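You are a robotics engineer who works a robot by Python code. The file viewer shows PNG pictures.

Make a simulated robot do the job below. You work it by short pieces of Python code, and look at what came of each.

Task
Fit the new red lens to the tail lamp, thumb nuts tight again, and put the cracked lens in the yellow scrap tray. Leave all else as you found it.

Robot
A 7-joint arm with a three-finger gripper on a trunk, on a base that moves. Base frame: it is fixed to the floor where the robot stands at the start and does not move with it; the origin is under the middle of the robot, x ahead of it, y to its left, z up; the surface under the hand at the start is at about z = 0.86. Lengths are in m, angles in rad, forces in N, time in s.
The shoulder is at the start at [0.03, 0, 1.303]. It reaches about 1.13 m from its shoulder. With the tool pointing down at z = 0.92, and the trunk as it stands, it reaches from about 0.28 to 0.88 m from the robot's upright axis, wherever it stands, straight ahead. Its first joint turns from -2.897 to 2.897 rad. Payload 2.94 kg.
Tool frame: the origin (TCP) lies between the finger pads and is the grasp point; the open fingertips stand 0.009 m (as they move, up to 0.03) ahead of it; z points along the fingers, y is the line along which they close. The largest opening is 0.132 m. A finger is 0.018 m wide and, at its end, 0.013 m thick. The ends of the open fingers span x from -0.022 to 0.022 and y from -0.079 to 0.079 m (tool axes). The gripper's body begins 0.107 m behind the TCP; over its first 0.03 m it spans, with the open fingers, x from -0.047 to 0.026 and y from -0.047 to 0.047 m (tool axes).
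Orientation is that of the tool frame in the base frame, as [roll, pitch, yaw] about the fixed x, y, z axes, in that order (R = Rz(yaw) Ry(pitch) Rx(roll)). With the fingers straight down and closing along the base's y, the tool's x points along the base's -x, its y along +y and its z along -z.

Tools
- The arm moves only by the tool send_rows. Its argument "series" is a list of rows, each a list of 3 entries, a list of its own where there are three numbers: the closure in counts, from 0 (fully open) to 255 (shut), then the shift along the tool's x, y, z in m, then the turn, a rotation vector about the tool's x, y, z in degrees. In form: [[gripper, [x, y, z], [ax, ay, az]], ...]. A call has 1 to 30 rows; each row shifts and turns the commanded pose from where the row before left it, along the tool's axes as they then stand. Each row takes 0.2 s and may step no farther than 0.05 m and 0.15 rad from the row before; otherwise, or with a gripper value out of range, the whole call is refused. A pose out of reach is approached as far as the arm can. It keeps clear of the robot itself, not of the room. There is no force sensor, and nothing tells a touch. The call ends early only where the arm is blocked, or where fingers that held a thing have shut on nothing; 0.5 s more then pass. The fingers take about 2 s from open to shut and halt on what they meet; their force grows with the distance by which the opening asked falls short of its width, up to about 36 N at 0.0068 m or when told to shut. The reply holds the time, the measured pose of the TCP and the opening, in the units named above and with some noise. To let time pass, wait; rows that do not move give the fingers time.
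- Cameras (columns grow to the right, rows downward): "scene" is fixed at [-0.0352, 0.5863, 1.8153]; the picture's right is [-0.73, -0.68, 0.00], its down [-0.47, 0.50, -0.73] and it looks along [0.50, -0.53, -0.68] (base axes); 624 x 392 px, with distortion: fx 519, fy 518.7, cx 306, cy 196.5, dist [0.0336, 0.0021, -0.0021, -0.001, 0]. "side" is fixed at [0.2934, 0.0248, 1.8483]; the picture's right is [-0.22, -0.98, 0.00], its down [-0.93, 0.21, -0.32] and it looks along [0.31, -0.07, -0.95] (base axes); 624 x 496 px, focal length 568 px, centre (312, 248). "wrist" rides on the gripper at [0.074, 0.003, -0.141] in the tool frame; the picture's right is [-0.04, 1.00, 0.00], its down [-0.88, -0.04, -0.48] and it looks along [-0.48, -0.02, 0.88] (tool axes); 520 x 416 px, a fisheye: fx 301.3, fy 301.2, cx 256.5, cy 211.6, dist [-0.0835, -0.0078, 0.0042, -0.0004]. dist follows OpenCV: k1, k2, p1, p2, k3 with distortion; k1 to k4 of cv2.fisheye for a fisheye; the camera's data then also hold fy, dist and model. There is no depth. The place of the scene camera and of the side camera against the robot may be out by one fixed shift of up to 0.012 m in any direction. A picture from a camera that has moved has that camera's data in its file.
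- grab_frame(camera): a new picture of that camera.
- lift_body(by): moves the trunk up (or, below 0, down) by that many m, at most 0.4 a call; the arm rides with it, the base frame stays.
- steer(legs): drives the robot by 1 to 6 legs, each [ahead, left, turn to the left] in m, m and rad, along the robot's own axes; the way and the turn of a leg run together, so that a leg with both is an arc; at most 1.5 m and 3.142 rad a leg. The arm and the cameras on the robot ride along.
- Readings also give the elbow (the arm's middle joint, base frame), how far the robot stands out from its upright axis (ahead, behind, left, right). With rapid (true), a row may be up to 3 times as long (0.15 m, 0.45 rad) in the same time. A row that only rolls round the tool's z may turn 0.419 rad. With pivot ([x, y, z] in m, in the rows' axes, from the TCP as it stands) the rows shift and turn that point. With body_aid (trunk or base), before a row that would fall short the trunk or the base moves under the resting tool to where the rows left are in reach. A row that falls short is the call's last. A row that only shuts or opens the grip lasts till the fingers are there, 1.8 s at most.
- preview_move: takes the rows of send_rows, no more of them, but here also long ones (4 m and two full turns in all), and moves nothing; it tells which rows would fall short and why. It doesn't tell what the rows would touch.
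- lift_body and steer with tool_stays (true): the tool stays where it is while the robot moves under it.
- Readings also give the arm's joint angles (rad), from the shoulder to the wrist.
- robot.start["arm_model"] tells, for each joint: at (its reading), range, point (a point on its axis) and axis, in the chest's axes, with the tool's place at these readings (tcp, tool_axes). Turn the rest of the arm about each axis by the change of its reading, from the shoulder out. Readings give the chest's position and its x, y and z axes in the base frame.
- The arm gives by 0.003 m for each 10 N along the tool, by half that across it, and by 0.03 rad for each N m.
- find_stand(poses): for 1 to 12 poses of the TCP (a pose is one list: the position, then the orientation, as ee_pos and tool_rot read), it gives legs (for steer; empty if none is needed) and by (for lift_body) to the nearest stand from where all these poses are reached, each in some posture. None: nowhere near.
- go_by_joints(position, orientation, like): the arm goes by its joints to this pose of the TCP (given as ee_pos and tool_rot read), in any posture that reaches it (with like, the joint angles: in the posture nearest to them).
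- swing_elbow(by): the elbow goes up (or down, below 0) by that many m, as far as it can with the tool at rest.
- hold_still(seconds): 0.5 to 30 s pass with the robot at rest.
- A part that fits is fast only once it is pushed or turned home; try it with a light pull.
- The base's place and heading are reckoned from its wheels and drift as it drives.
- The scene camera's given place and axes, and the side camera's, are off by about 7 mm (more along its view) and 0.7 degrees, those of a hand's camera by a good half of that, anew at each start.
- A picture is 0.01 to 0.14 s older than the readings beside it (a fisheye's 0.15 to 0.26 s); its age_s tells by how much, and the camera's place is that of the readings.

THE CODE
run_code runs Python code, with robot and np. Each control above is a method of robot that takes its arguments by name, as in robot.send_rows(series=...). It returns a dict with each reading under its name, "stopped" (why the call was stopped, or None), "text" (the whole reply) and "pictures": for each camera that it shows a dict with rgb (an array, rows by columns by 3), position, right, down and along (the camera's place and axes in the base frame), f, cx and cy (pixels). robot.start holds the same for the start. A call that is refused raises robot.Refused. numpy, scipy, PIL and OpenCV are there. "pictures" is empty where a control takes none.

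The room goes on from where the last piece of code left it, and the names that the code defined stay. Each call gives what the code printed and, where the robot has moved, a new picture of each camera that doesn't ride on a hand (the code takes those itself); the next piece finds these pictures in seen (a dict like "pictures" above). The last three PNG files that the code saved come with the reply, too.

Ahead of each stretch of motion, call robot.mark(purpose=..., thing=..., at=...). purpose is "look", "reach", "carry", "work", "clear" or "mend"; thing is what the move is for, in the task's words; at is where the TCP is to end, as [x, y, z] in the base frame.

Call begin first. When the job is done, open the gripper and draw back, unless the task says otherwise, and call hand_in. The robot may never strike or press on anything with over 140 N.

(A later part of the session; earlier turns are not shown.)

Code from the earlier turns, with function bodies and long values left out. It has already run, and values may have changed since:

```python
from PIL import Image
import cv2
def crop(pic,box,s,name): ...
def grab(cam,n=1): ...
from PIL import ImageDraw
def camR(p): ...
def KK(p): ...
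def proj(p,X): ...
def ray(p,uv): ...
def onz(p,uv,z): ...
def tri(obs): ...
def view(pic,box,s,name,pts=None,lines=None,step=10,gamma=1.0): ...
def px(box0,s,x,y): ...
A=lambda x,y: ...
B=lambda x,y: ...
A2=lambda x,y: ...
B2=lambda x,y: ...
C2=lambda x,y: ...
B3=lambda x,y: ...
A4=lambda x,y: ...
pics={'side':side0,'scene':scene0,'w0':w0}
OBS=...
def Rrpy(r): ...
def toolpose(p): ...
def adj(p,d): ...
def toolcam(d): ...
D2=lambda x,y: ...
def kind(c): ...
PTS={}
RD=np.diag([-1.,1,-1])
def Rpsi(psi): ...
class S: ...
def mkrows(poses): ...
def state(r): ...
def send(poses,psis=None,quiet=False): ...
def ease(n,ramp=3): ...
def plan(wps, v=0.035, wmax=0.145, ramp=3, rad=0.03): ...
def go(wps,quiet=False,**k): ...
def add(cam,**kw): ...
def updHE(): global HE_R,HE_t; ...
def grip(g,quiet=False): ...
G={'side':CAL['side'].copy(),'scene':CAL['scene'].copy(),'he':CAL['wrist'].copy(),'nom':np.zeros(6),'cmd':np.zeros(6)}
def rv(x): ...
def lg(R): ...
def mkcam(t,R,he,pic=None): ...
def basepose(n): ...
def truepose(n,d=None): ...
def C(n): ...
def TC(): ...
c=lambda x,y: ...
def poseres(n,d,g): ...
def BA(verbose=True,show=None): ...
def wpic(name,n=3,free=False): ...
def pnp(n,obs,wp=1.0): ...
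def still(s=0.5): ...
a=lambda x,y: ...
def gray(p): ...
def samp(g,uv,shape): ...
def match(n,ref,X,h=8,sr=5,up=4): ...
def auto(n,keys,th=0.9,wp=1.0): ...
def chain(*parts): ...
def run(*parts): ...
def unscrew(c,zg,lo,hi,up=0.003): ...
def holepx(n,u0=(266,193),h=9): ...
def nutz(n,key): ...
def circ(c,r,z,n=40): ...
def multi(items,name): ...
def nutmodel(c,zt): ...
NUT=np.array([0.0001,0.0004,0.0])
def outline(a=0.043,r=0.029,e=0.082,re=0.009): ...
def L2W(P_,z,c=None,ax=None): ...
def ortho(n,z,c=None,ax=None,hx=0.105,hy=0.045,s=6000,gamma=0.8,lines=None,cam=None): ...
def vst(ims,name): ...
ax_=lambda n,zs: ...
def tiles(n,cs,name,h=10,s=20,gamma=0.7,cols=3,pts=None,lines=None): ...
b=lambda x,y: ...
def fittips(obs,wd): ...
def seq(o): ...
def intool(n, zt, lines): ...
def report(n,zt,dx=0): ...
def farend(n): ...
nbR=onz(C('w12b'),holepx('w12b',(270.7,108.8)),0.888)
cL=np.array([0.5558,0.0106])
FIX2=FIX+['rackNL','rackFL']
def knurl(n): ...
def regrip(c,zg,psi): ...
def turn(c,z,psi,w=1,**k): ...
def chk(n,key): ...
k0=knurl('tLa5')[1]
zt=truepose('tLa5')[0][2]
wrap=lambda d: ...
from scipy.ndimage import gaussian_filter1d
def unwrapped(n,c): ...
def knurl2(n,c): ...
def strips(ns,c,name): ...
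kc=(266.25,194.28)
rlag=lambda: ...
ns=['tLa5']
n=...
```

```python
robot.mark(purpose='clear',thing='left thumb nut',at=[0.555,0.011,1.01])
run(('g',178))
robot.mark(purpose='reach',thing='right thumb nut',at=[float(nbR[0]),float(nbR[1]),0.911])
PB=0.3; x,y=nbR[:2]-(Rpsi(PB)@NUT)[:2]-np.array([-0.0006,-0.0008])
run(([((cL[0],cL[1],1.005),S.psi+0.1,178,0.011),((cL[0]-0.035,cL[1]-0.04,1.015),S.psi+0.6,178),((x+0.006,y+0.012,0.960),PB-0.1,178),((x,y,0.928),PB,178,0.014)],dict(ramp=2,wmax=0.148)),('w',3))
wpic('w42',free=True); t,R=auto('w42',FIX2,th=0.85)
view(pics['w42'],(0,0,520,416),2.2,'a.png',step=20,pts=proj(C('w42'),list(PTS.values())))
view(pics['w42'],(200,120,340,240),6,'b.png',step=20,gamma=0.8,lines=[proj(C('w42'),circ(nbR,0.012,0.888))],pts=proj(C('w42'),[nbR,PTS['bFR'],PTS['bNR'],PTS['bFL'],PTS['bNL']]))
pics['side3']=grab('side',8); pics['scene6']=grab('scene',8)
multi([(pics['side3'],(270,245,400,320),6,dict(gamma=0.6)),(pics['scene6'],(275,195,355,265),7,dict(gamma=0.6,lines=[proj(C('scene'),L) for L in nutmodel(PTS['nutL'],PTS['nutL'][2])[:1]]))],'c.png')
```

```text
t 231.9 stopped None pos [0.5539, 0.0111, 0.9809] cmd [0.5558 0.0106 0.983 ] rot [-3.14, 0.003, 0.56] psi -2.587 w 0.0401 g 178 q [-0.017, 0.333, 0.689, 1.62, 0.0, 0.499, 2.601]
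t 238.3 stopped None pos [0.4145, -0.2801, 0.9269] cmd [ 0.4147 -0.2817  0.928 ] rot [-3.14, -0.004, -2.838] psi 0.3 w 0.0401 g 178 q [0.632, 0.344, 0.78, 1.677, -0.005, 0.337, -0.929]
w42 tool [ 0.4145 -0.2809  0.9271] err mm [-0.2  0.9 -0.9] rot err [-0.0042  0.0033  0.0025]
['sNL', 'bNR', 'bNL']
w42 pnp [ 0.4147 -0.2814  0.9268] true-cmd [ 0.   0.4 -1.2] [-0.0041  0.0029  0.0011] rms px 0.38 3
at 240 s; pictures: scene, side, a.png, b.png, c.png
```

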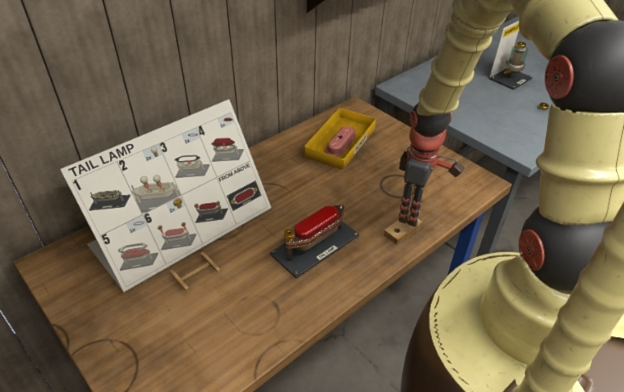

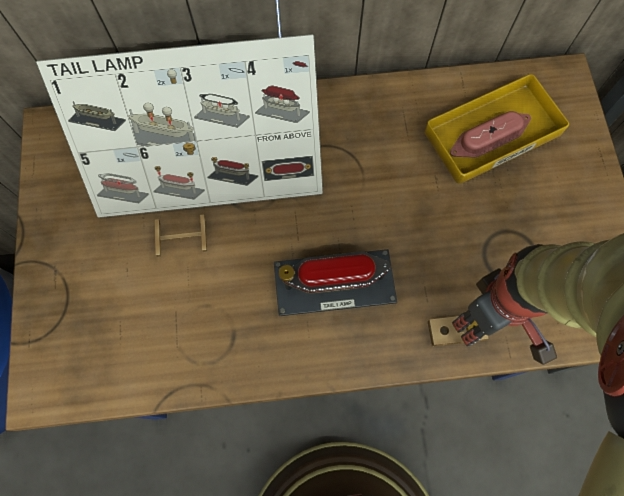

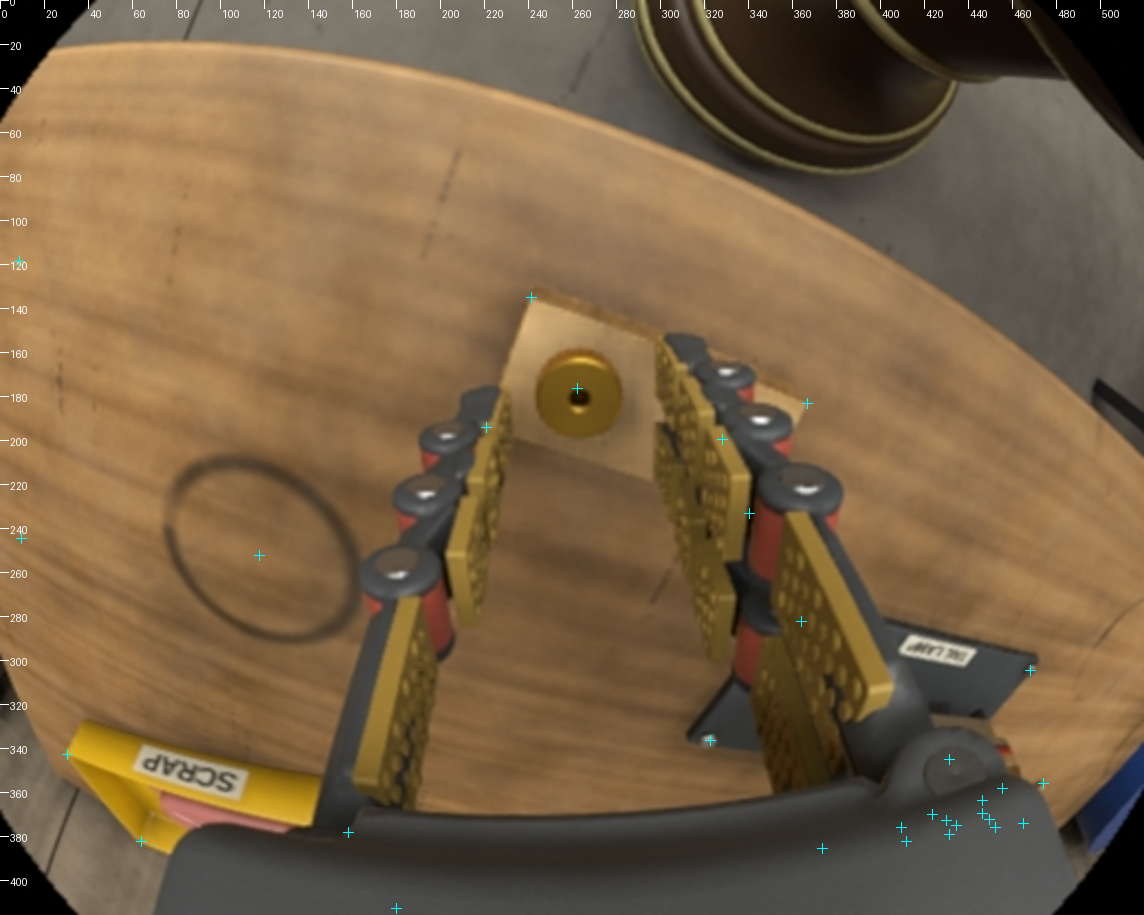

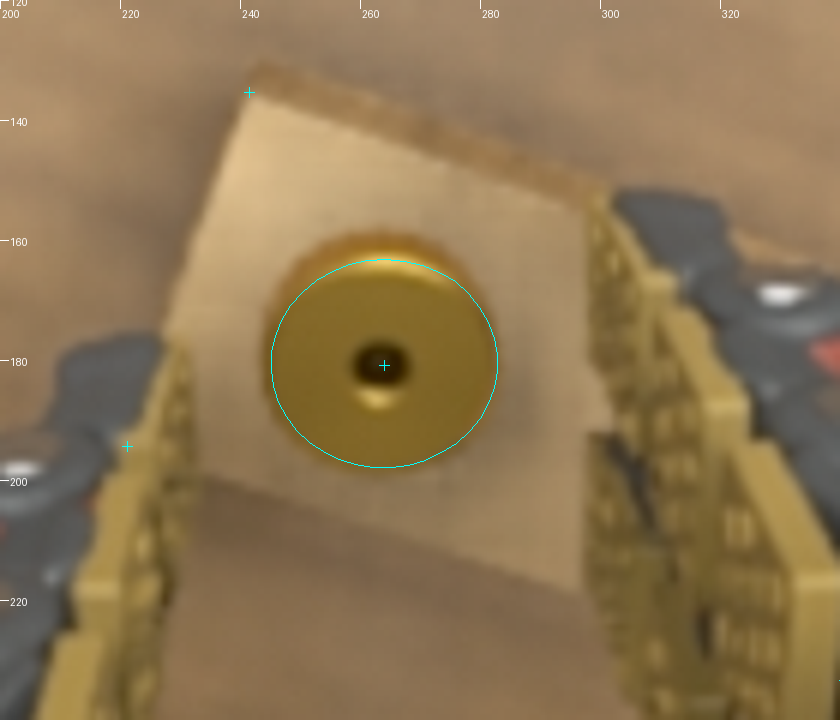

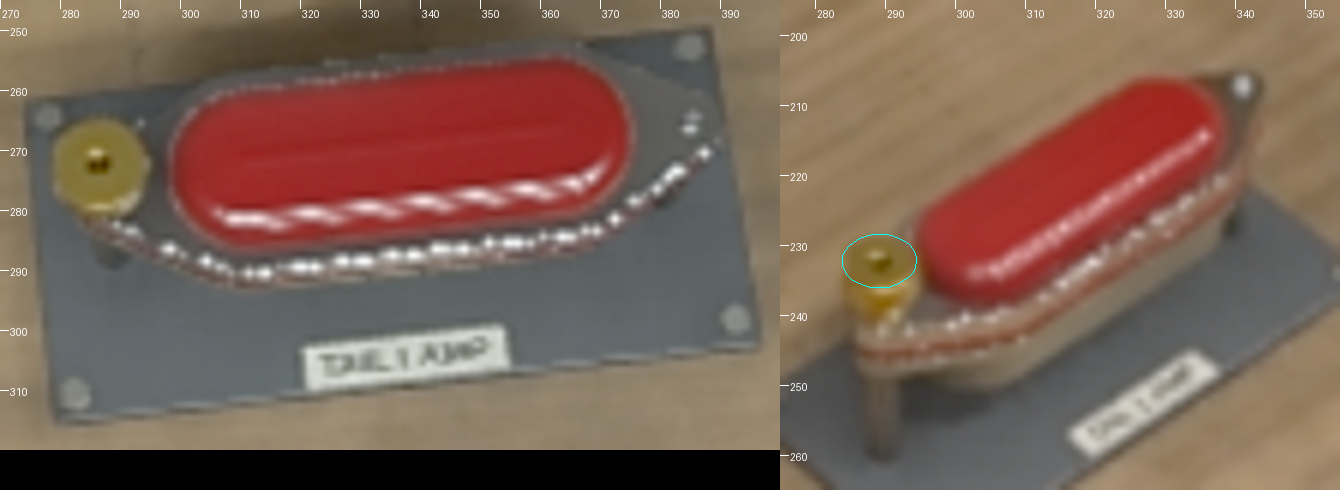

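```python
x-=0.0007; y-=0.0013
run(([((x,y,0.9117),PB,178)],dict(v=0.008,ramp=2)),('g',230))
wpic('w43'); t,R=auto('w43',FIX2,th=0.85); print('nut in tool',R.T@(nbR-t))
assert 0.0225<S.r['width']<0.025
robot.mark(purpose='carry',thing='right thumb nut',at=[0.539,-0.152,0.985])
cR=np.array([0.5392,-0.1521])
run(([((x,y,0.938),PB+0.05,230,0.009),((x+0.012,y+0.015,0.995),PB+0.75,230),((cR[0]-0.045,cR[1]-0.045,1.020),1.9,230),((cR[0]-0.003,cR[1]-0.003,1.014),2.58,230,0.025),((cR[0],cR[1],0.994),2.65,230,0.008)],dict(ramp=2,wmax=0.148)),('w',3))
wpic('w44',free=True); t,R=auto('w44',FIX2+['hR'],th=0.85)
for n in('w5','w6','wR4'): auto(n,FIX2+['hR'],th=0.85)
multi([(pics['w43'],(225,140,305,230),6,dict(gamma=0.8)),(pics['w44'],(225,140,305,230),6,dict(gamma=0.8)),(pics['wR4'],(225,140,305,230),6,dict(gamma=0.8))],'b.png'); print(holepx('w44'))
```

```text
t 242.7 stopped None pos [0.415, -0.2841, 0.9105] cmd [ 0.414  -0.283   0.9117] rot [3.141, -0.004, -2.838] psi 0.3 w 0.0242 g 230 q [0.637, 0.377, 0.789, 1.655, -0.003, 0.319, -0.935]
w43 tool [ 0.4146 -0.2836  0.9111] err mm [ 0.6 -0.6 -0.6] rot err [-0.0034  0.0031  0.0024]
['sNL', 'bNR', 'bNL']
w43 pnp [ 0.4142 -0.2839  0.9109] true-cmd [ 0.3 -0.9 -0.8] [-0.003   0.0029  0.0012] rms px 0.47 3
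nut in tool [-0.0001682   0.00174286  0.0229463 ]
t 248.3 stopped None pos [0.5377, -0.1526, 0.9911] cmd [ 0.5392 -0.1521  0.994 ] rot [-3.138, 0.004, -0.489] psi 2.65 w 0.0242 g 230 q [0.297, 0.325, 0.677, 1.614, 0.007, 0.524, -2.955]
w44 tool [ 0.5384 -0.1522  0.9926] err mm [-0.8 -0.1 -1.4] rot err [0.0009 0.002  0.0019]
['sFR', 'sFL', 'hL', 'bFR', 'bNR', 'bFL', 'bNL', 'rackNR', 'hR']
w44 pnp [ 0.5384 -0.1533  0.9924] true-cmd [-0.8 -1.2 -1.6] [-0.0001  0.0015  0.0032] rms px 0.23 9
['sFR', 'sFL', 'hL', 'bFR', 'bNR', 'bFL', 'bNL', 'rackNR', 'hR']
w5 pnp [ 0.5389 -0.1515  0.9821] true-cmd [-0.2  0.9 -2.4] [-0.0006 -0.0011 -0.0013] rms px 0.08 9
['sFR', 'sFL', 'hL', 'bFR', 'bNR', 'bFL', 'bNL', 'rackNR', 'hR']
w6 pnp [ 0.5389 -0.1513  0.983 ] true-cmd [-0.2  1.  -2.5] [-0.0014  0.0026  0.0023] rms px 0.14 9
['sFR', 'sFL', 'hL', 'bFR', 'bNR', 'bFL', 'bNL', 'rackNR', 'hR']
wR4 pnp [ 0.539  -0.1513  0.9839] true-cmd [-0.2  1.  -2.6] [ 0.0005 -0.0005 -0.003 ] rms px 0.16 9
[266.35998603 193.81886747]
at 248 s; pictures: scene, side, b.png
```

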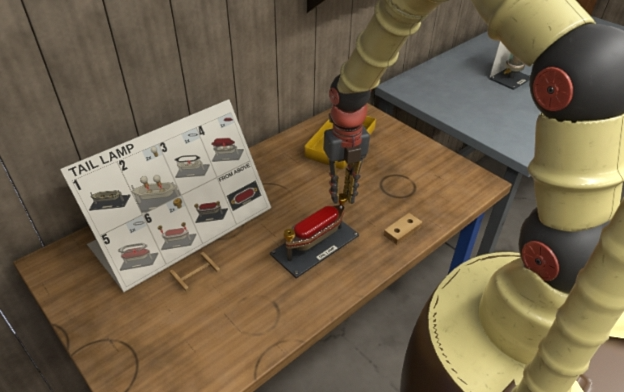

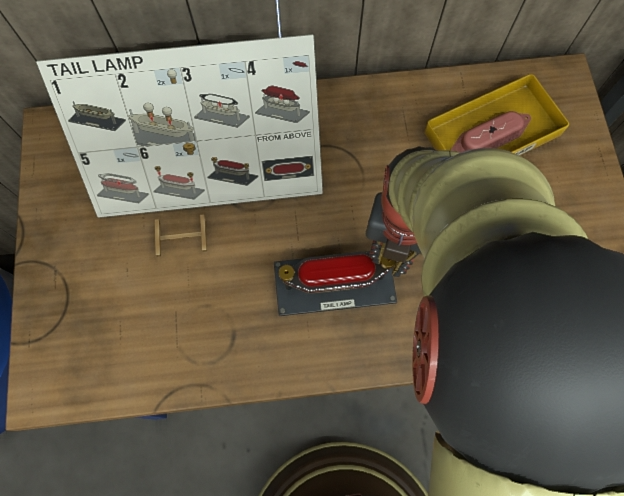

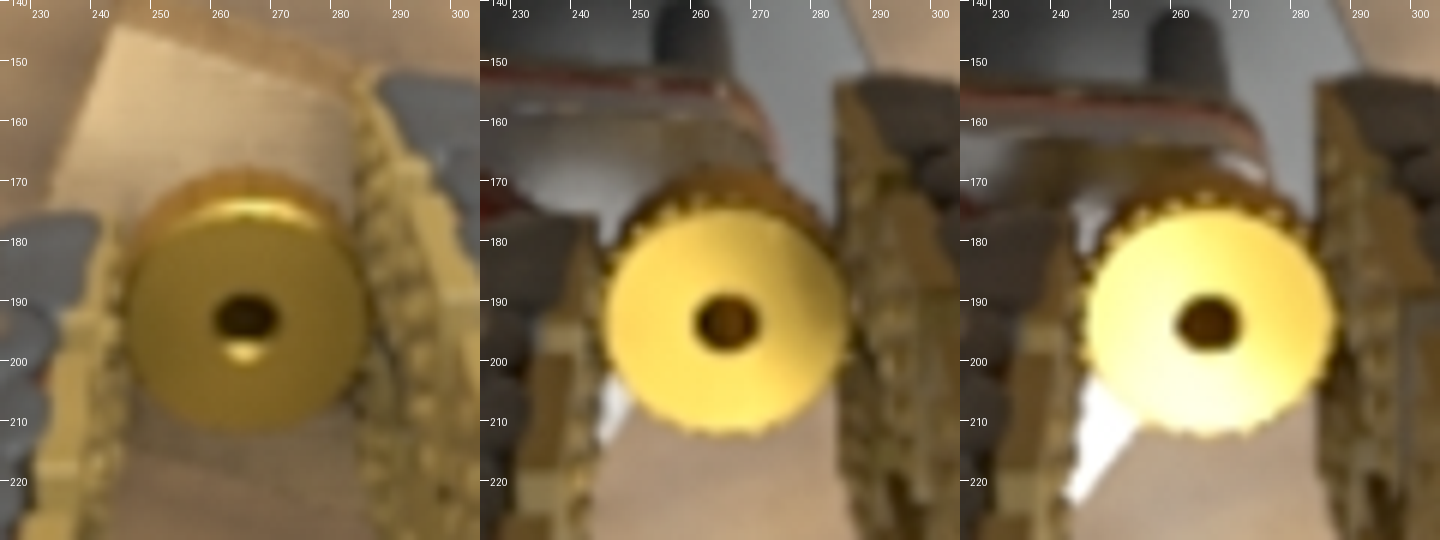

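```python
FIX2=FIX2+['hR']; want=np.array([0.5389,-0.1513])
q=cR+[0.0004,0.0016]
run(([((q[0],q[1],0.9910),2.65,230)],dict(v=0.002,ramp=1)),('w',2))
wpic('w45',free=True); t,R=auto('w45',FIX2,th=0.85); e=want-t[:2]; print(e)
if np.linalg.norm(e)<0.0012:
    q=q+0.7*e
    run(([((q[0],q[1],0.9848),2.65,230)],dict(v=0.0025,ramp=1)),('w',1))
    wpic('w46'); t,R=auto('w46',FIX2,th=0.85); nutz('w46','nutR')
    multi([(pics['w45'],(225,140,305,230),6,dict(gamma=0.8)),(pics['w46'],(225,140,305,230),6,dict(gamma=0.8)),(pics['wR4'],(225,140,305,230),6,dict(gamma=0.8))],'b.png')
```

```text
t 249.2 stopped None pos [0.5383, -0.151, 0.9893] cmd [ 0.5396 -0.1505  0.991 ] rot [-3.138, 0.005, -0.491] psi 2.65 w 0.0242 g 230 q [0.291, 0.33, 0.679, 1.611, 0.007, 0.52, -2.95]
w45 tool [ 0.5388 -0.1502  0.99  ] err mm [-0.8  0.3 -1. ] rot err [0.0002 0.0029 0.0014]
['sFR', 'sFL', 'hL', 'bFR', 'bNR', 'bFL', 'bNL', 'rackNR', 'hR']
w45 pnp [ 0.5395 -0.1509  0.99  ] true-cmd [-0.1 -0.4 -1. ] [-0.0006  0.0018  0.0021] rms px 0.17 9
[-0.00060502 -0.00037631]
t 250.1 stopped None pos [0.5384, -0.1503, 0.984] cmd [ 0.5392 -0.1508  0.9848] rot [-3.138, 0.004, -0.489] psi 2.65 w 0.0242 g 230 q [0.29, 0.339, 0.682, 1.607, 0.003, 0.51, -2.946]
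w46 tool [ 0.5387 -0.1502  0.9838] err mm [-0.5  0.5 -1. ] rot err [-0.0007  0.0028  0.0021]
['sFR', 'sFL', 'hL', 'bFR', 'bNR', 'bFL', 'bNL', 'rackNR', 'hR']
w46 pnp [ 0.5389 -0.1512  0.9841] true-cmd [-0.3 -0.5 -0.7] [-0.0018  0.0024  0.0029] rms px 0.09 9
w46 hole px [266.29 193.77] nut rise mm 3.24 [ 0.16 -0.01]
at 250 s; pictures: scene, side, b.png
```

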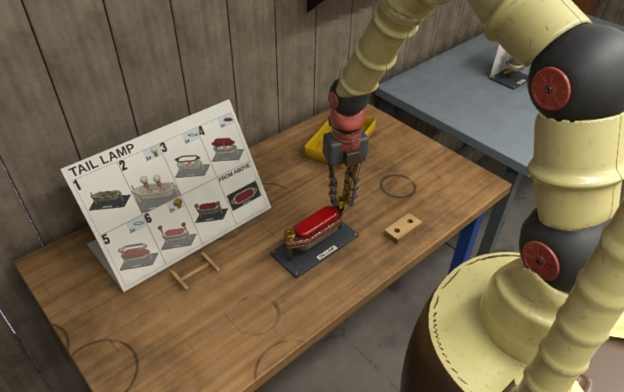

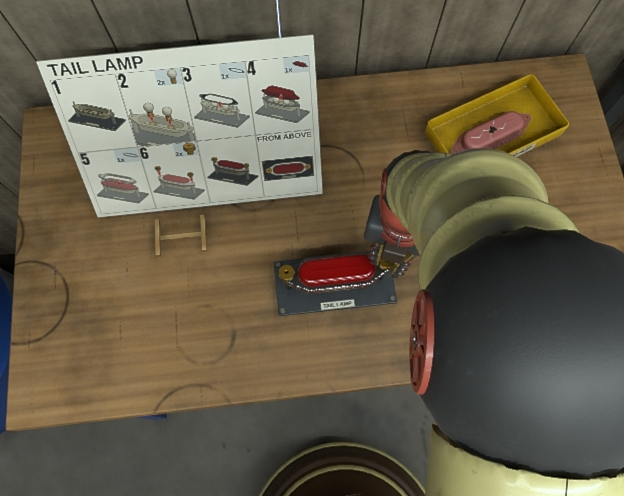

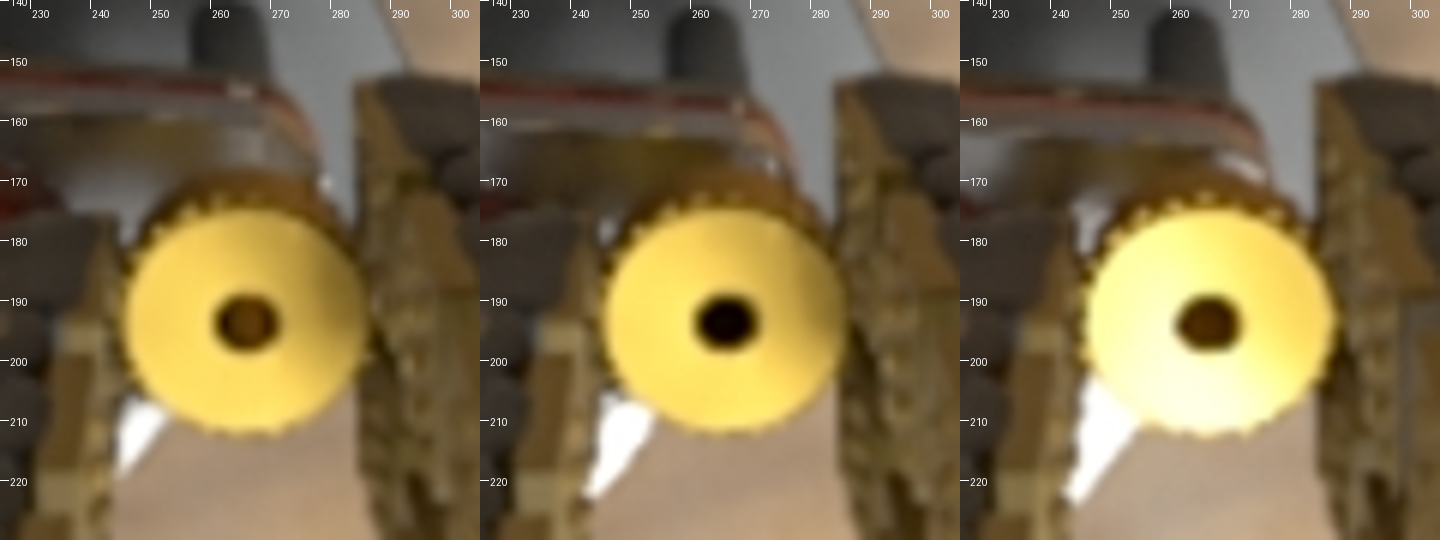

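```python
cR=np.array([0.5391,-0.1514])
robot.mark(purpose='work',thing='right thumb nut',at=[0.539,-0.152,0.982])
run(([((cR[0],cR[1],0.9838),2.2,230),((cR[0],cR[1],0.9832),-3.2,230)],dict(wmax=0.34,ramp=3)),([((cR[0],cR[1],0.9878),-3.2,230)],dict(v=0.0025,ramp=1)),('w',1))
wpic('w47'); t,R=auto('w47',FIX2,th=0.85); nutz('w47','nutR'); print(knurl('w46'),knurl('w47'))
multi([(pics['w46'],(225,140,305,230),6,dict(gamma=0.8)),(pics['w47'],(225,140,305,230),6,dict(gamma=0.8)),(pics['w3'],(225,140,305,230),6,dict(gamma=0.8))],'b.png')
```

```text
t 254.8 stopped None pos [0.5384, -0.151, 0.9836] cmd [ 0.5391 -0.1514  0.9878] rot [-3.139, 0.001, -0.057] psi -3.2 w 0.0242 g 230 q [0.293, 0.333, 0.688, 1.607, 0.009, 0.51, 2.899]
w47 tool [ 0.5385 -0.1511  0.9831] err mm [-0.6  0.3 -4.7] rot err [-0.      0.0019  0.0004]
['sFR', 'sFL', 'bFR', 'bNR', 'bFL', 'hR']
w47 pnp [ 0.5388 -0.1513  0.9836] true-cmd [-0.3  0.1 -4.2] [-0.0008  0.002   0.0007] rms px 1.18 6
w47 hole px [266.1  193.78] nut rise mm 2.61 [ 0.3  -0.02]
(24, -5.3, 2.8) (24, -5.7, 7.2)
at 255 s; pictures: scene, side, b.png
```

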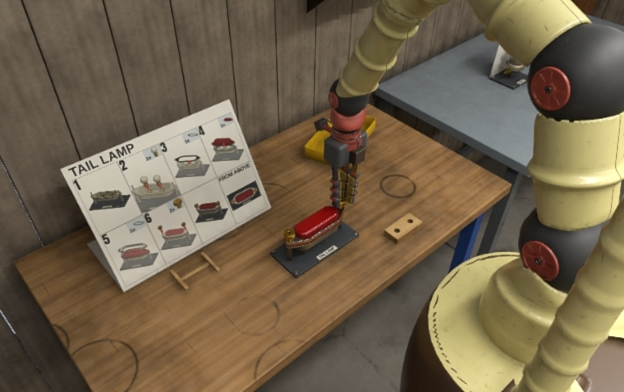

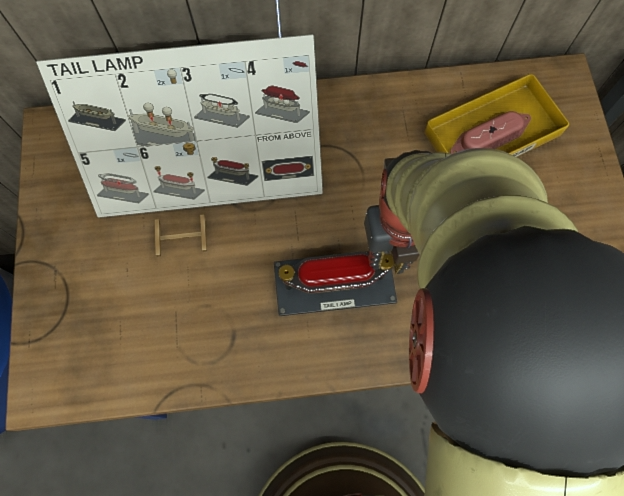

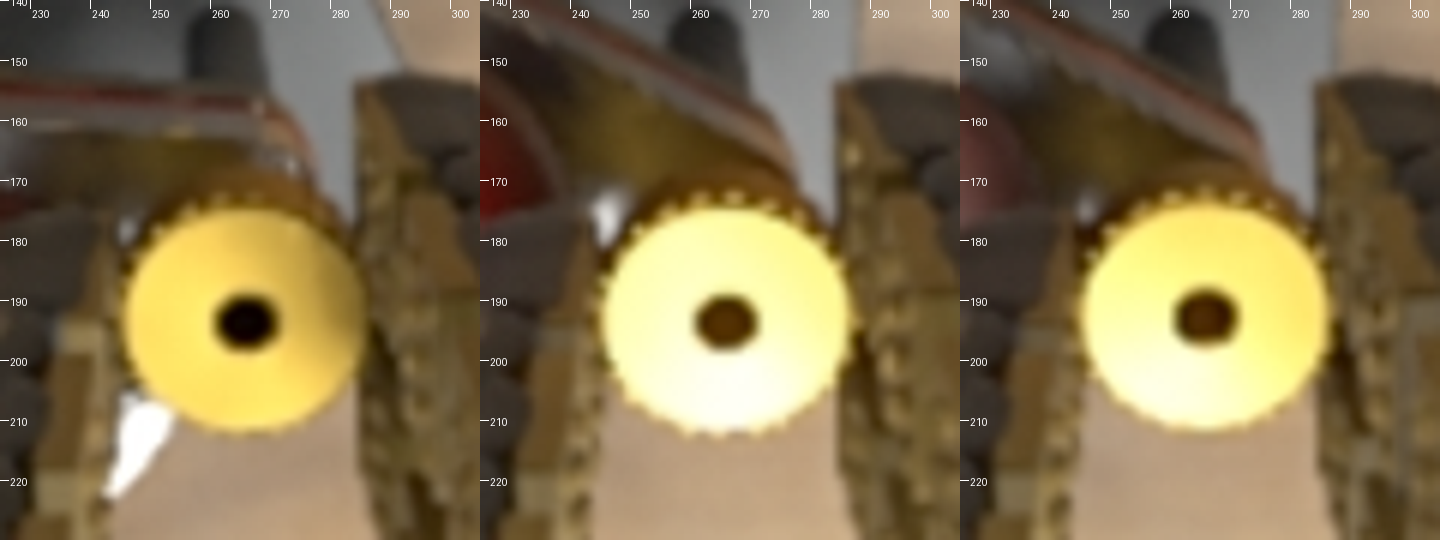

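```python
for k,zg in((2,0.9845),(3,0.9839),(4,0.9833)):
    regrip(cR,zg,2.65); chk('tRa%d'%k,'nutR'); assert truepose('tRa%d'%k)[0][2]>0.9806
    turn(cR,zg-0.0008,-3.2,2)
    chk('tRb%d'%k,'nutR')
    if abs(wrap(knurl('tRb%d'%k)[1]-knurl('tRa%d'%k)[1]))>2.2: print('slipped'); break
multi([(pics['tRa%d'%k],(225,140,305,230),6,dict(gamma=0.8)),(pics['tRb%d'%k],(225,140,305,230),6,dict(gamma=0.8)),(pics['w3'],(225,140,305,230),6,dict(gamma=0.8))],'b.png')
```

```text
t 260.3 stopped None pos [0.5379, -0.1507, 0.9848] cmd [ 0.5391 -0.1514  0.9845] rot [3.139, 0.003, -0.483] psi 2.65 w 0.0242 g 230 q [0.29, 0.335, 0.688, 1.604, 0.0, 0.513, -2.948]
tRa2 tool [ 0.5376 -0.1501  0.9848] err mm [-1.5  1.3  0.3] rot err [-0.0036  0.0048  0.0077]
['sFR', 'sFL', 'hL', 'bFR', 'bNR', 'bFL', 'bNL', 'rackNR', 'hR']
tRa2 pnp [ 0.5383 -0.151   0.9842] true-cmd [-0.8  0.4 -0.3] [-0.0042  0.0035  0.0084] rms px 0.11 9
tRa2 hole px [266.64 192.24] nut rise mm 2.65 [-0.39  0.03]
   >> tRa2 knurl (24, 5.3, 3.0) lag 0.0084 reading lag 0.0086
t 264.0 stopped None pos [0.5376, -0.1515, 0.9837] cmd [ 0.5391 -0.1514  0.9837] rot [-3.139, 0.003, -0.056] psi -3.2 w 0.0242 g 230 q [0.291, 0.339, 0.688, 1.604, 0.002, 0.511, 2.904]
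tRb2 tool [ 0.5376 -0.1515  0.9831] err mm [-1.5 -0.1 -0.6] rot err [-0.0023  0.0037  0.0013]
['sFR', 'sFL', 'bFR', 'bNR', 'bFL', 'hR']
tRb2 pnp [ 0.5382 -0.1513  0.9834] true-cmd [-0.9  0.1 -0.3] [-0.0017  0.0031  0.0035] rms px 1.29 6
tRb2 hole px [266.22 192.29] nut rise mm 1.73 [ 0.13 -0.01]
   >> tRb2 knurl (24, 4.0, 6.8) lag 0.0035 reading lag 0.0024
t 269.5 stopped None pos [0.5394, -0.15, 0.9832] cmd [ 0.5391 -0.1514  0.9839] rot [-3.138, 0.002, -0.484] psi 2.65 w 0.0242 g 230 q [0.293, 0.337, 0.689, 1.604, 0.01, 0.508, -2.958]
tRa3 tool [ 0.5392 -0.1499  0.9829] err mm [ 0.1  1.5 -1. ] rot err [0.0015 0.0005 0.0073]
['sFR', 'sFL', 'hL', 'bFR', 'bNR', 'bFL', 'bNL', 'rackNR', 'hR']
tRa3 pnp [ 0.5389 -0.1511  0.9826] true-cmd [-0.2  0.3 -1.3] [-0.0002  0.0009  0.0079] rms px 0.1 9
tRa3 hole px [266.64 193.51] nut rise mm 1.59 [ 0.14 -0.01]
   >> tRa3 knurl (24, -1.3, 3.3) lag 0.0079 reading lag 0.0076
t 273.2 stopped None pos [0.5371, -0.1514, 0.9817] cmd [ 0.5391 -0.1514  0.9831] rot [-3.139, 0.003, -0.056] psi -3.2 w 0.0242 g 230 q [0.291, 0.34, 0.689, 1.6, 0.005, 0.51, 2.902]
tRb3 tool [ 0.5379 -0.1512  0.9817] err mm [-1.2  0.2 -1.4] rot err [-0.001   0.0032  0.0023]
['sFR', 'sFL', 'bFR', 'bNR', 'bFL', 'hR']
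tRb3 pnp [ 0.5384 -0.1513  0.9817] true-cmd [-0.7  0.1 -1.4] [-0.0002  0.0025  0.0081] rms px 1.5 6
tRb3 hole px [266.36 193.63] nut rise mm 1.31 [ 0.1  -0.01]
   >> tRb3 knurl (23, -1.9, 6.7) lag 0.0081 reading lag 0.0024
t 279.3 stopped None pos [0.5381, -0.1508, 0.9819] cmd [ 0.5391 -0.1514  0.9833] rot [3.141, 0.004, -0.484] psi 2.65 w 0.0242 g 230 q [0.291, 0.339, 0.693, 1.6, 0.002, 0.508, -2.95]
tRa4 tool [ 0.5386 -0.1502  0.9816] err mm [-0.5  1.2 -1.7] rot err [-0.0027  0.0044  0.0075]
['sFR', 'sFL', 'hL', 'bFR', 'bNR', 'bFL', 'bNL', 'rackNR', 'hR']
tRa4 pnp [ 0.5388 -0.151   0.9812] true-cmd [-0.3  0.4 -2.1] [-0.0035  0.0038  0.0081] rms px 0.08 9
tRa4 hole px [266.5  193.79] nut rise mm 0.83 [ 0.1  -0.01]
   >> tRa4 knurl (24, -6.5, 2.8) lag 0.0081 reading lag 0.0076
t 283.6 stopped None pos [0.5381, -0.1516, 0.9795] cmd [ 0.5391 -0.1514  0.9825] rot [3.139, 0.004, -0.058] psi -3.2 w 0.0242 g 230 q [0.29, 0.339, 0.695, 1.599, -0.003, 0.508, 2.911]
tRb4 tool [ 0.5385 -0.1515  0.98  ] err mm [-0.6 -0.1 -2.5] rot err [-0.0059  0.0051  0.0007]
['sFR', 'sFL', 'bFR', 'bNR', 'bFL', 'hR']
tRb4 pnp [ 0.5386 -0.1511  0.9803] true-cmd [-0.5  0.3 -2.2] [-0.0047  0.005   0.0043] rms px 1.45 6
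tRb4 hole px [266.24 193.79] nut rise mm -0.12 [ 0.33 -0.03]
   >> tRb4 knurl (24, -7.0, 7.5) lag 0.0043 reading lag 0.0004
at 284 s; pictures: scene, side, b.png
```

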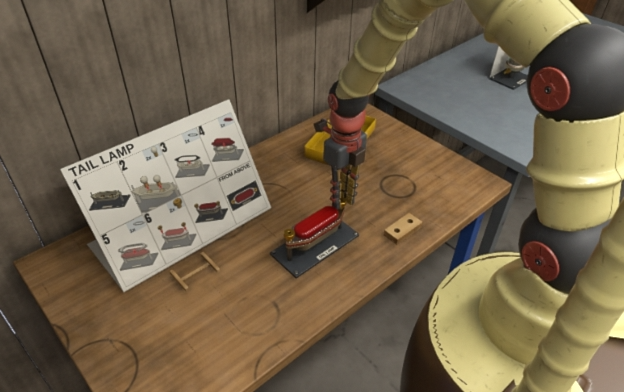

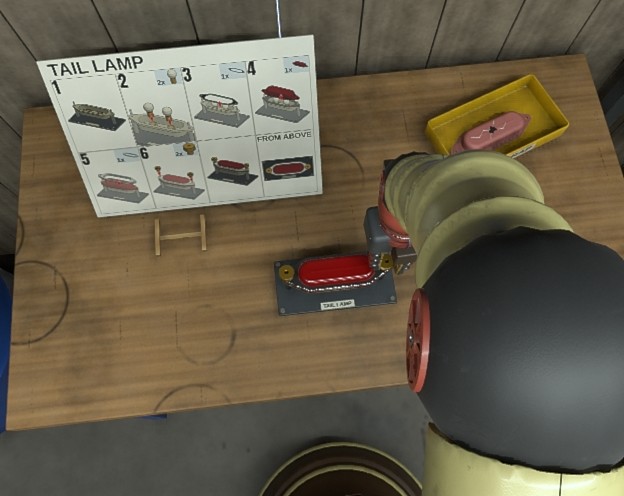

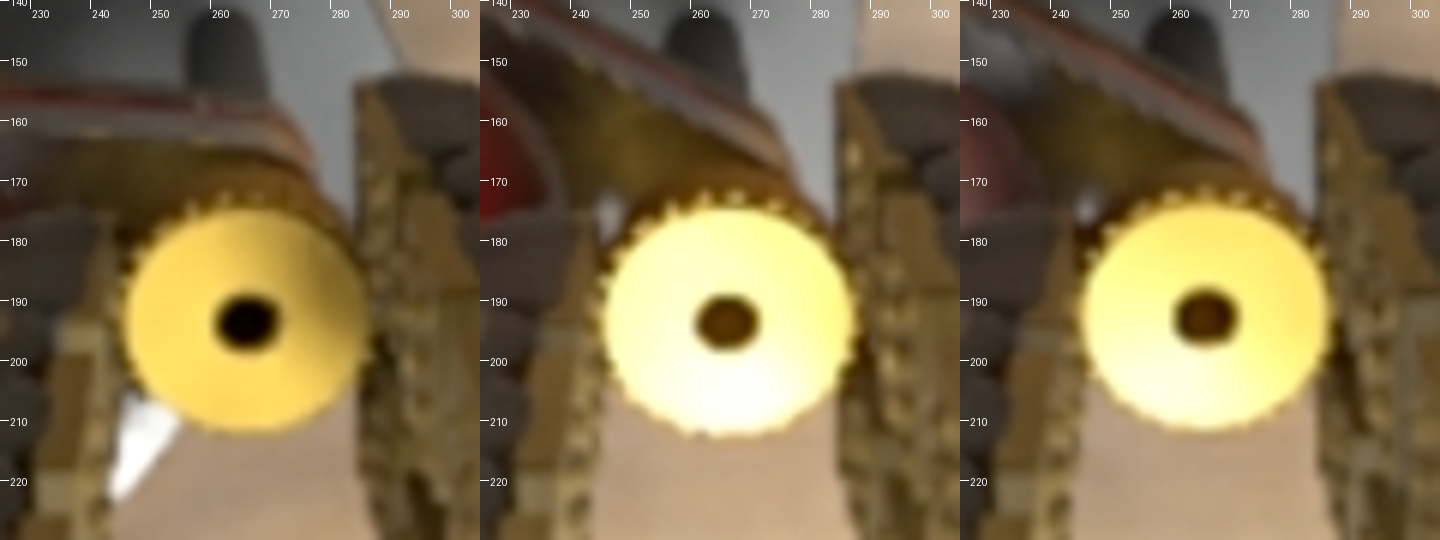

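```python
regrip(cR,0.9837,0.45); wpic('tRa5'); assert truepose('tRa5')[0][2]>0.9802
ns=[]
for i,ps in enumerate((-3.08,-3.167)):
    turn(cR,0.9830,ps,2,wmax=0.3,ramp=2)
    n='tRd%d'%i; wpic(n,4); ns.append(n); auto(n,['sFR','sFL','bFR','bNR','rackFR','rackNR'],th=0.85); nutz(n,'nutR'); print('  >>',knurl(n),knurl2(n,holepx(n)),'lag',rlag().round(4))
strips(ns,holepx(n),'a.png')
multi([(pics[n],(225,140,305,230),5,dict(gamma=0.8)) for n in ns+['w3']],'b.png')
multi([(pics[n],(25,100,245,230),3,dict(gamma=0.8,step=20)) for n in [ns[1],'w3']],'c.png')
```

```text
t 287.9 stopped None pos [0.5381, -0.1521, 0.9806] cmd [ 0.5391 -0.1514  0.9837] rot [-3.137, 0.002, -2.682] psi 0.45 w 0.0242 g 230 q [0.291, 0.333, 0.698, 1.6, -0.002, 0.503, -0.747]
tRa5 tool [ 0.5382 -0.1514  0.9809] err mm [-0.9  0.  -2.8] rot err [-0.0058 -0.0022  0.008 ]
t 291.3 stopped None pos [0.5397, -0.1518, 0.9797] cmd [ 0.5391 -0.1514  0.983 ] rot [-3.137, -0.003, 0.078] psi -3.08 w 0.0242 g 230 q [0.293, 0.335, 0.702, 1.597, 0.01, 0.504, 2.761]
tRd0 tool [ 0.5389 -0.1508  0.98  ] err mm [-0.2  0.6 -3. ] rot err [-0.0001 -0.0019  0.0153]
['sFR', 'sFL', 'bFR']
tRd0 pnp [ 0.5392 -0.1512  0.9803] true-cmd [ 0.1  0.2 -2.7] [-0.0001 -0.002   0.019 ] rms px 0.35 3
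tRd0 hole px [266.37 195.4 ] nut rise mm 0.29 [ 0.35 -0.03]
  >> (24, 6.6, 6.5) [6.4, 8.9, 5.0, 4.4] lag 0.0164
t 292.0 stopped None pos [0.54, -0.1518, 0.9797] cmd [ 0.5391 -0.1514  0.983 ] rot [-3.138, -0.007, -0.02] psi -3.167 w 0.0242 g 230 q [0.293, 0.332, 0.703, 1.599, 0.012, 0.499, 2.855]
tRd1 tool [ 0.5396 -0.1511  0.9802] err mm [ 0.5  0.3 -2.8] rot err [-0.0008 -0.006   0.0057]
['sFR', 'sFL', 'bFR', 'bNR']
tRd1 pnp [ 0.5397 -0.1515  0.9804] true-cmd [ 0.6 -0.1 -2.6] [-0.0003 -0.0061  0.016 ] rms px 0.34 4
tRd1 hole px [266.35 196.22] nut rise mm 0.38 [-0.07  0.  ]
  >> (24, -3.7, 4.6) [-3.7, 7.3, -4.3, 4.9] lag 0.0054
at 292 s; pictures: scene, side, a.png, b.png, c.png
```

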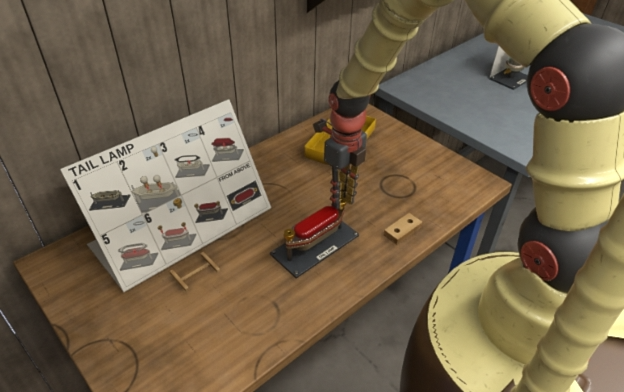

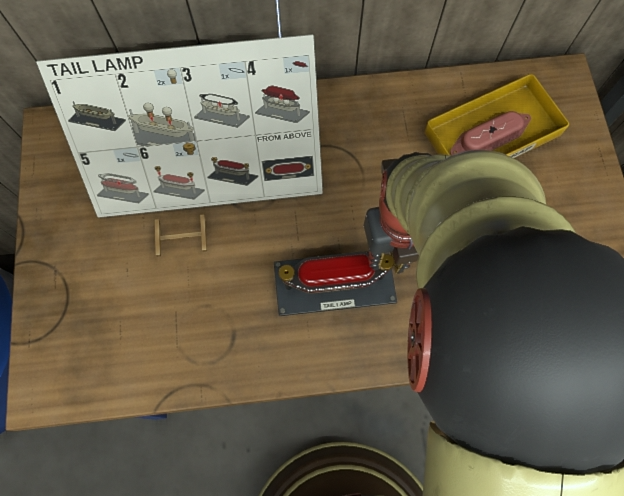

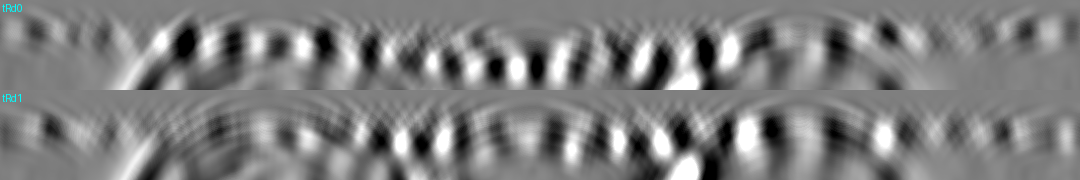

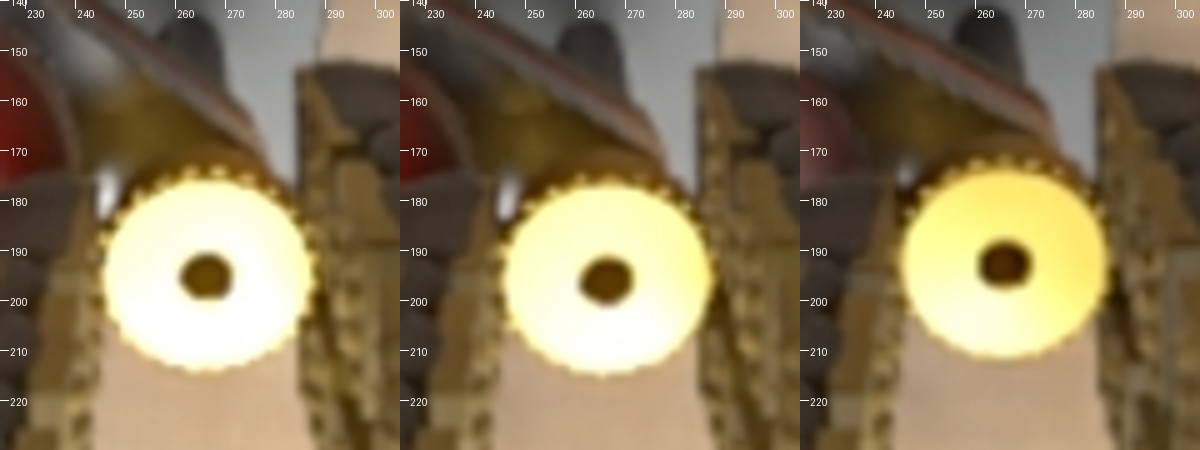

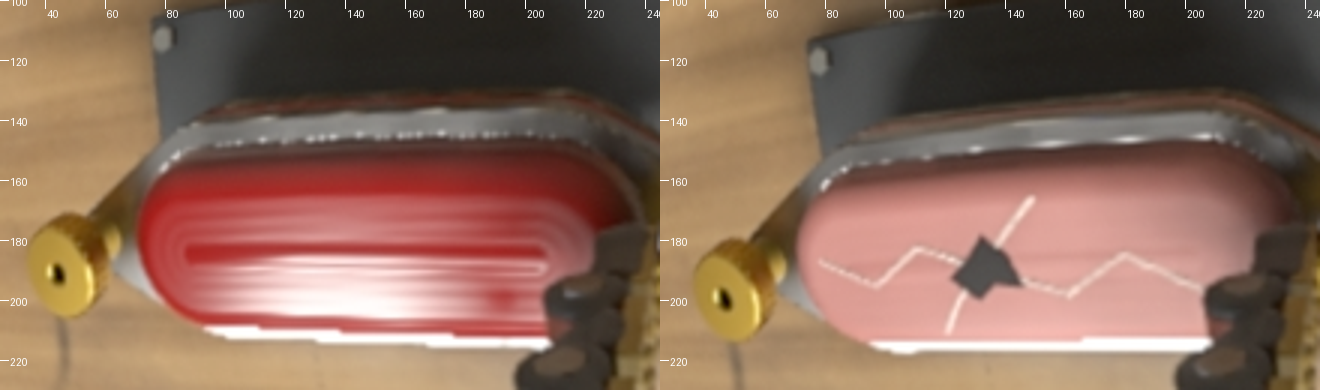

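```python
robot.mark(purpose='clear',thing='right thumb nut',at=[0.45,-0.29,1.10])
run(('g',178),([((cR[0],cR[1],1.012),S.psi+0.05,178,0.011),((cR[0]-0.02,cR[1]-0.03,1.06),S.psi+0.3,110),((0.45,-0.29,1.10),S.psi+1.0,0)],dict(ramp=2,v=0.03)),('g',0))
pics['sideE']=grab('side',8); pics['sceneE']=grab('scene',8); wpic('wE',free=True); auto('wE',FIX2,th=0.85)
def shift(a,b,c,h):
    s=np.arange(-h*8,h*8+1)/8; U,V=np.meshgrid(s,s); T=samp(gray(pics[a]),np.c_[U.ravel(),V.ravel()]+c,U.shape)
    s=np.arange(-(h+3)*8,(h+3)*8+1)/8; U,V=np.meshgrid(s,s); I=samp(gray(pics[b]),np.c_[U.ravel(),V.ravel()]+c,U.shape)
    m=cv2.matchTemplate(I,T,cv2.TM_CCOEFF_NORMED); j,i=np.unravel_index(m.argmax(),m.shape); return (i/8-3,j/8-3,round(float(m.max()),2))
for k in('nutL','nutR','sNL','sNR','hL','hR','trayNL','trayFL','rackNR'):
    print(k,'side',np.array(shift('side','sideE',OBS[k]['side'],7)),'scene',np.array(shift('scene','sceneE',OBS[k]['scene']-[1,0],4)))
multi([(pics['scene'],(272,188,362,272),7.5,dict(gamma=0.7)),(pics['sceneE'],(272,188,362,272),7.5,dict(gamma=0.7))],'a.png')
multi([(pics['side'],(268,243,402,320),5,dict(gamma=0.7)),(pics['sideE'],(268,243,402,320),5,dict(gamma=0.7))],'b.png')
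view(pics['wE'],(0,0,520,416),2.5,'c.png',step=20)
```

```text
t 295.6 stopped None pos [0.4495, -0.2922, 1.0966] cmd [ 0.45 -0.29  1.1 ] rot [-3.141, -0.001, 0.982] psi -2.167 w 0.132 g 0 q [0.611, 0.129, 0.618, 1.705, 0.002, 0.688, 1.548]
wE tool [ 0.4497 -0.2908  1.0982] err mm [-0.3 -0.8 -1.8] rot err [-0.0025  0.0011  0.0069]
['sNR', 'hL', 'bFR', 'bNR', 'bFL', 'bNL', 'hR']
wE pnp [ 0.4497 -0.2912  1.0982] true-cmd [-0.3 -1.2 -1.8] [-0.003   0.0012  0.0084] rms px 0.22 7
nutL side [-0.125  0.     0.94 ] scene [0.   0.   0.98]
nutR side [0.25 0.   0.78] scene [0.5  0.   0.88]
sNL side [0.   0.   0.99] scene [0.    0.125 0.99 ]
sNR side [0. 0. 1.] scene [0. 0. 1.]
hL side [0. 0. 1.] scene [0. 0. 1.]
hR side [0. 0. 1.] scene [0. 0. 1.]
trayNL side [0.   0.   0.99] scene [-0.375  0.5    0.93 ]
trayFL side [0. 0. 1.] scene [ 0.125 -0.25   1.   ]
rackNR side [0.   0.   0.99] scene [-0.125 -0.125  0.98 ]
at 296 s; pictures: scene, side, a.png, b.png, c.png
```

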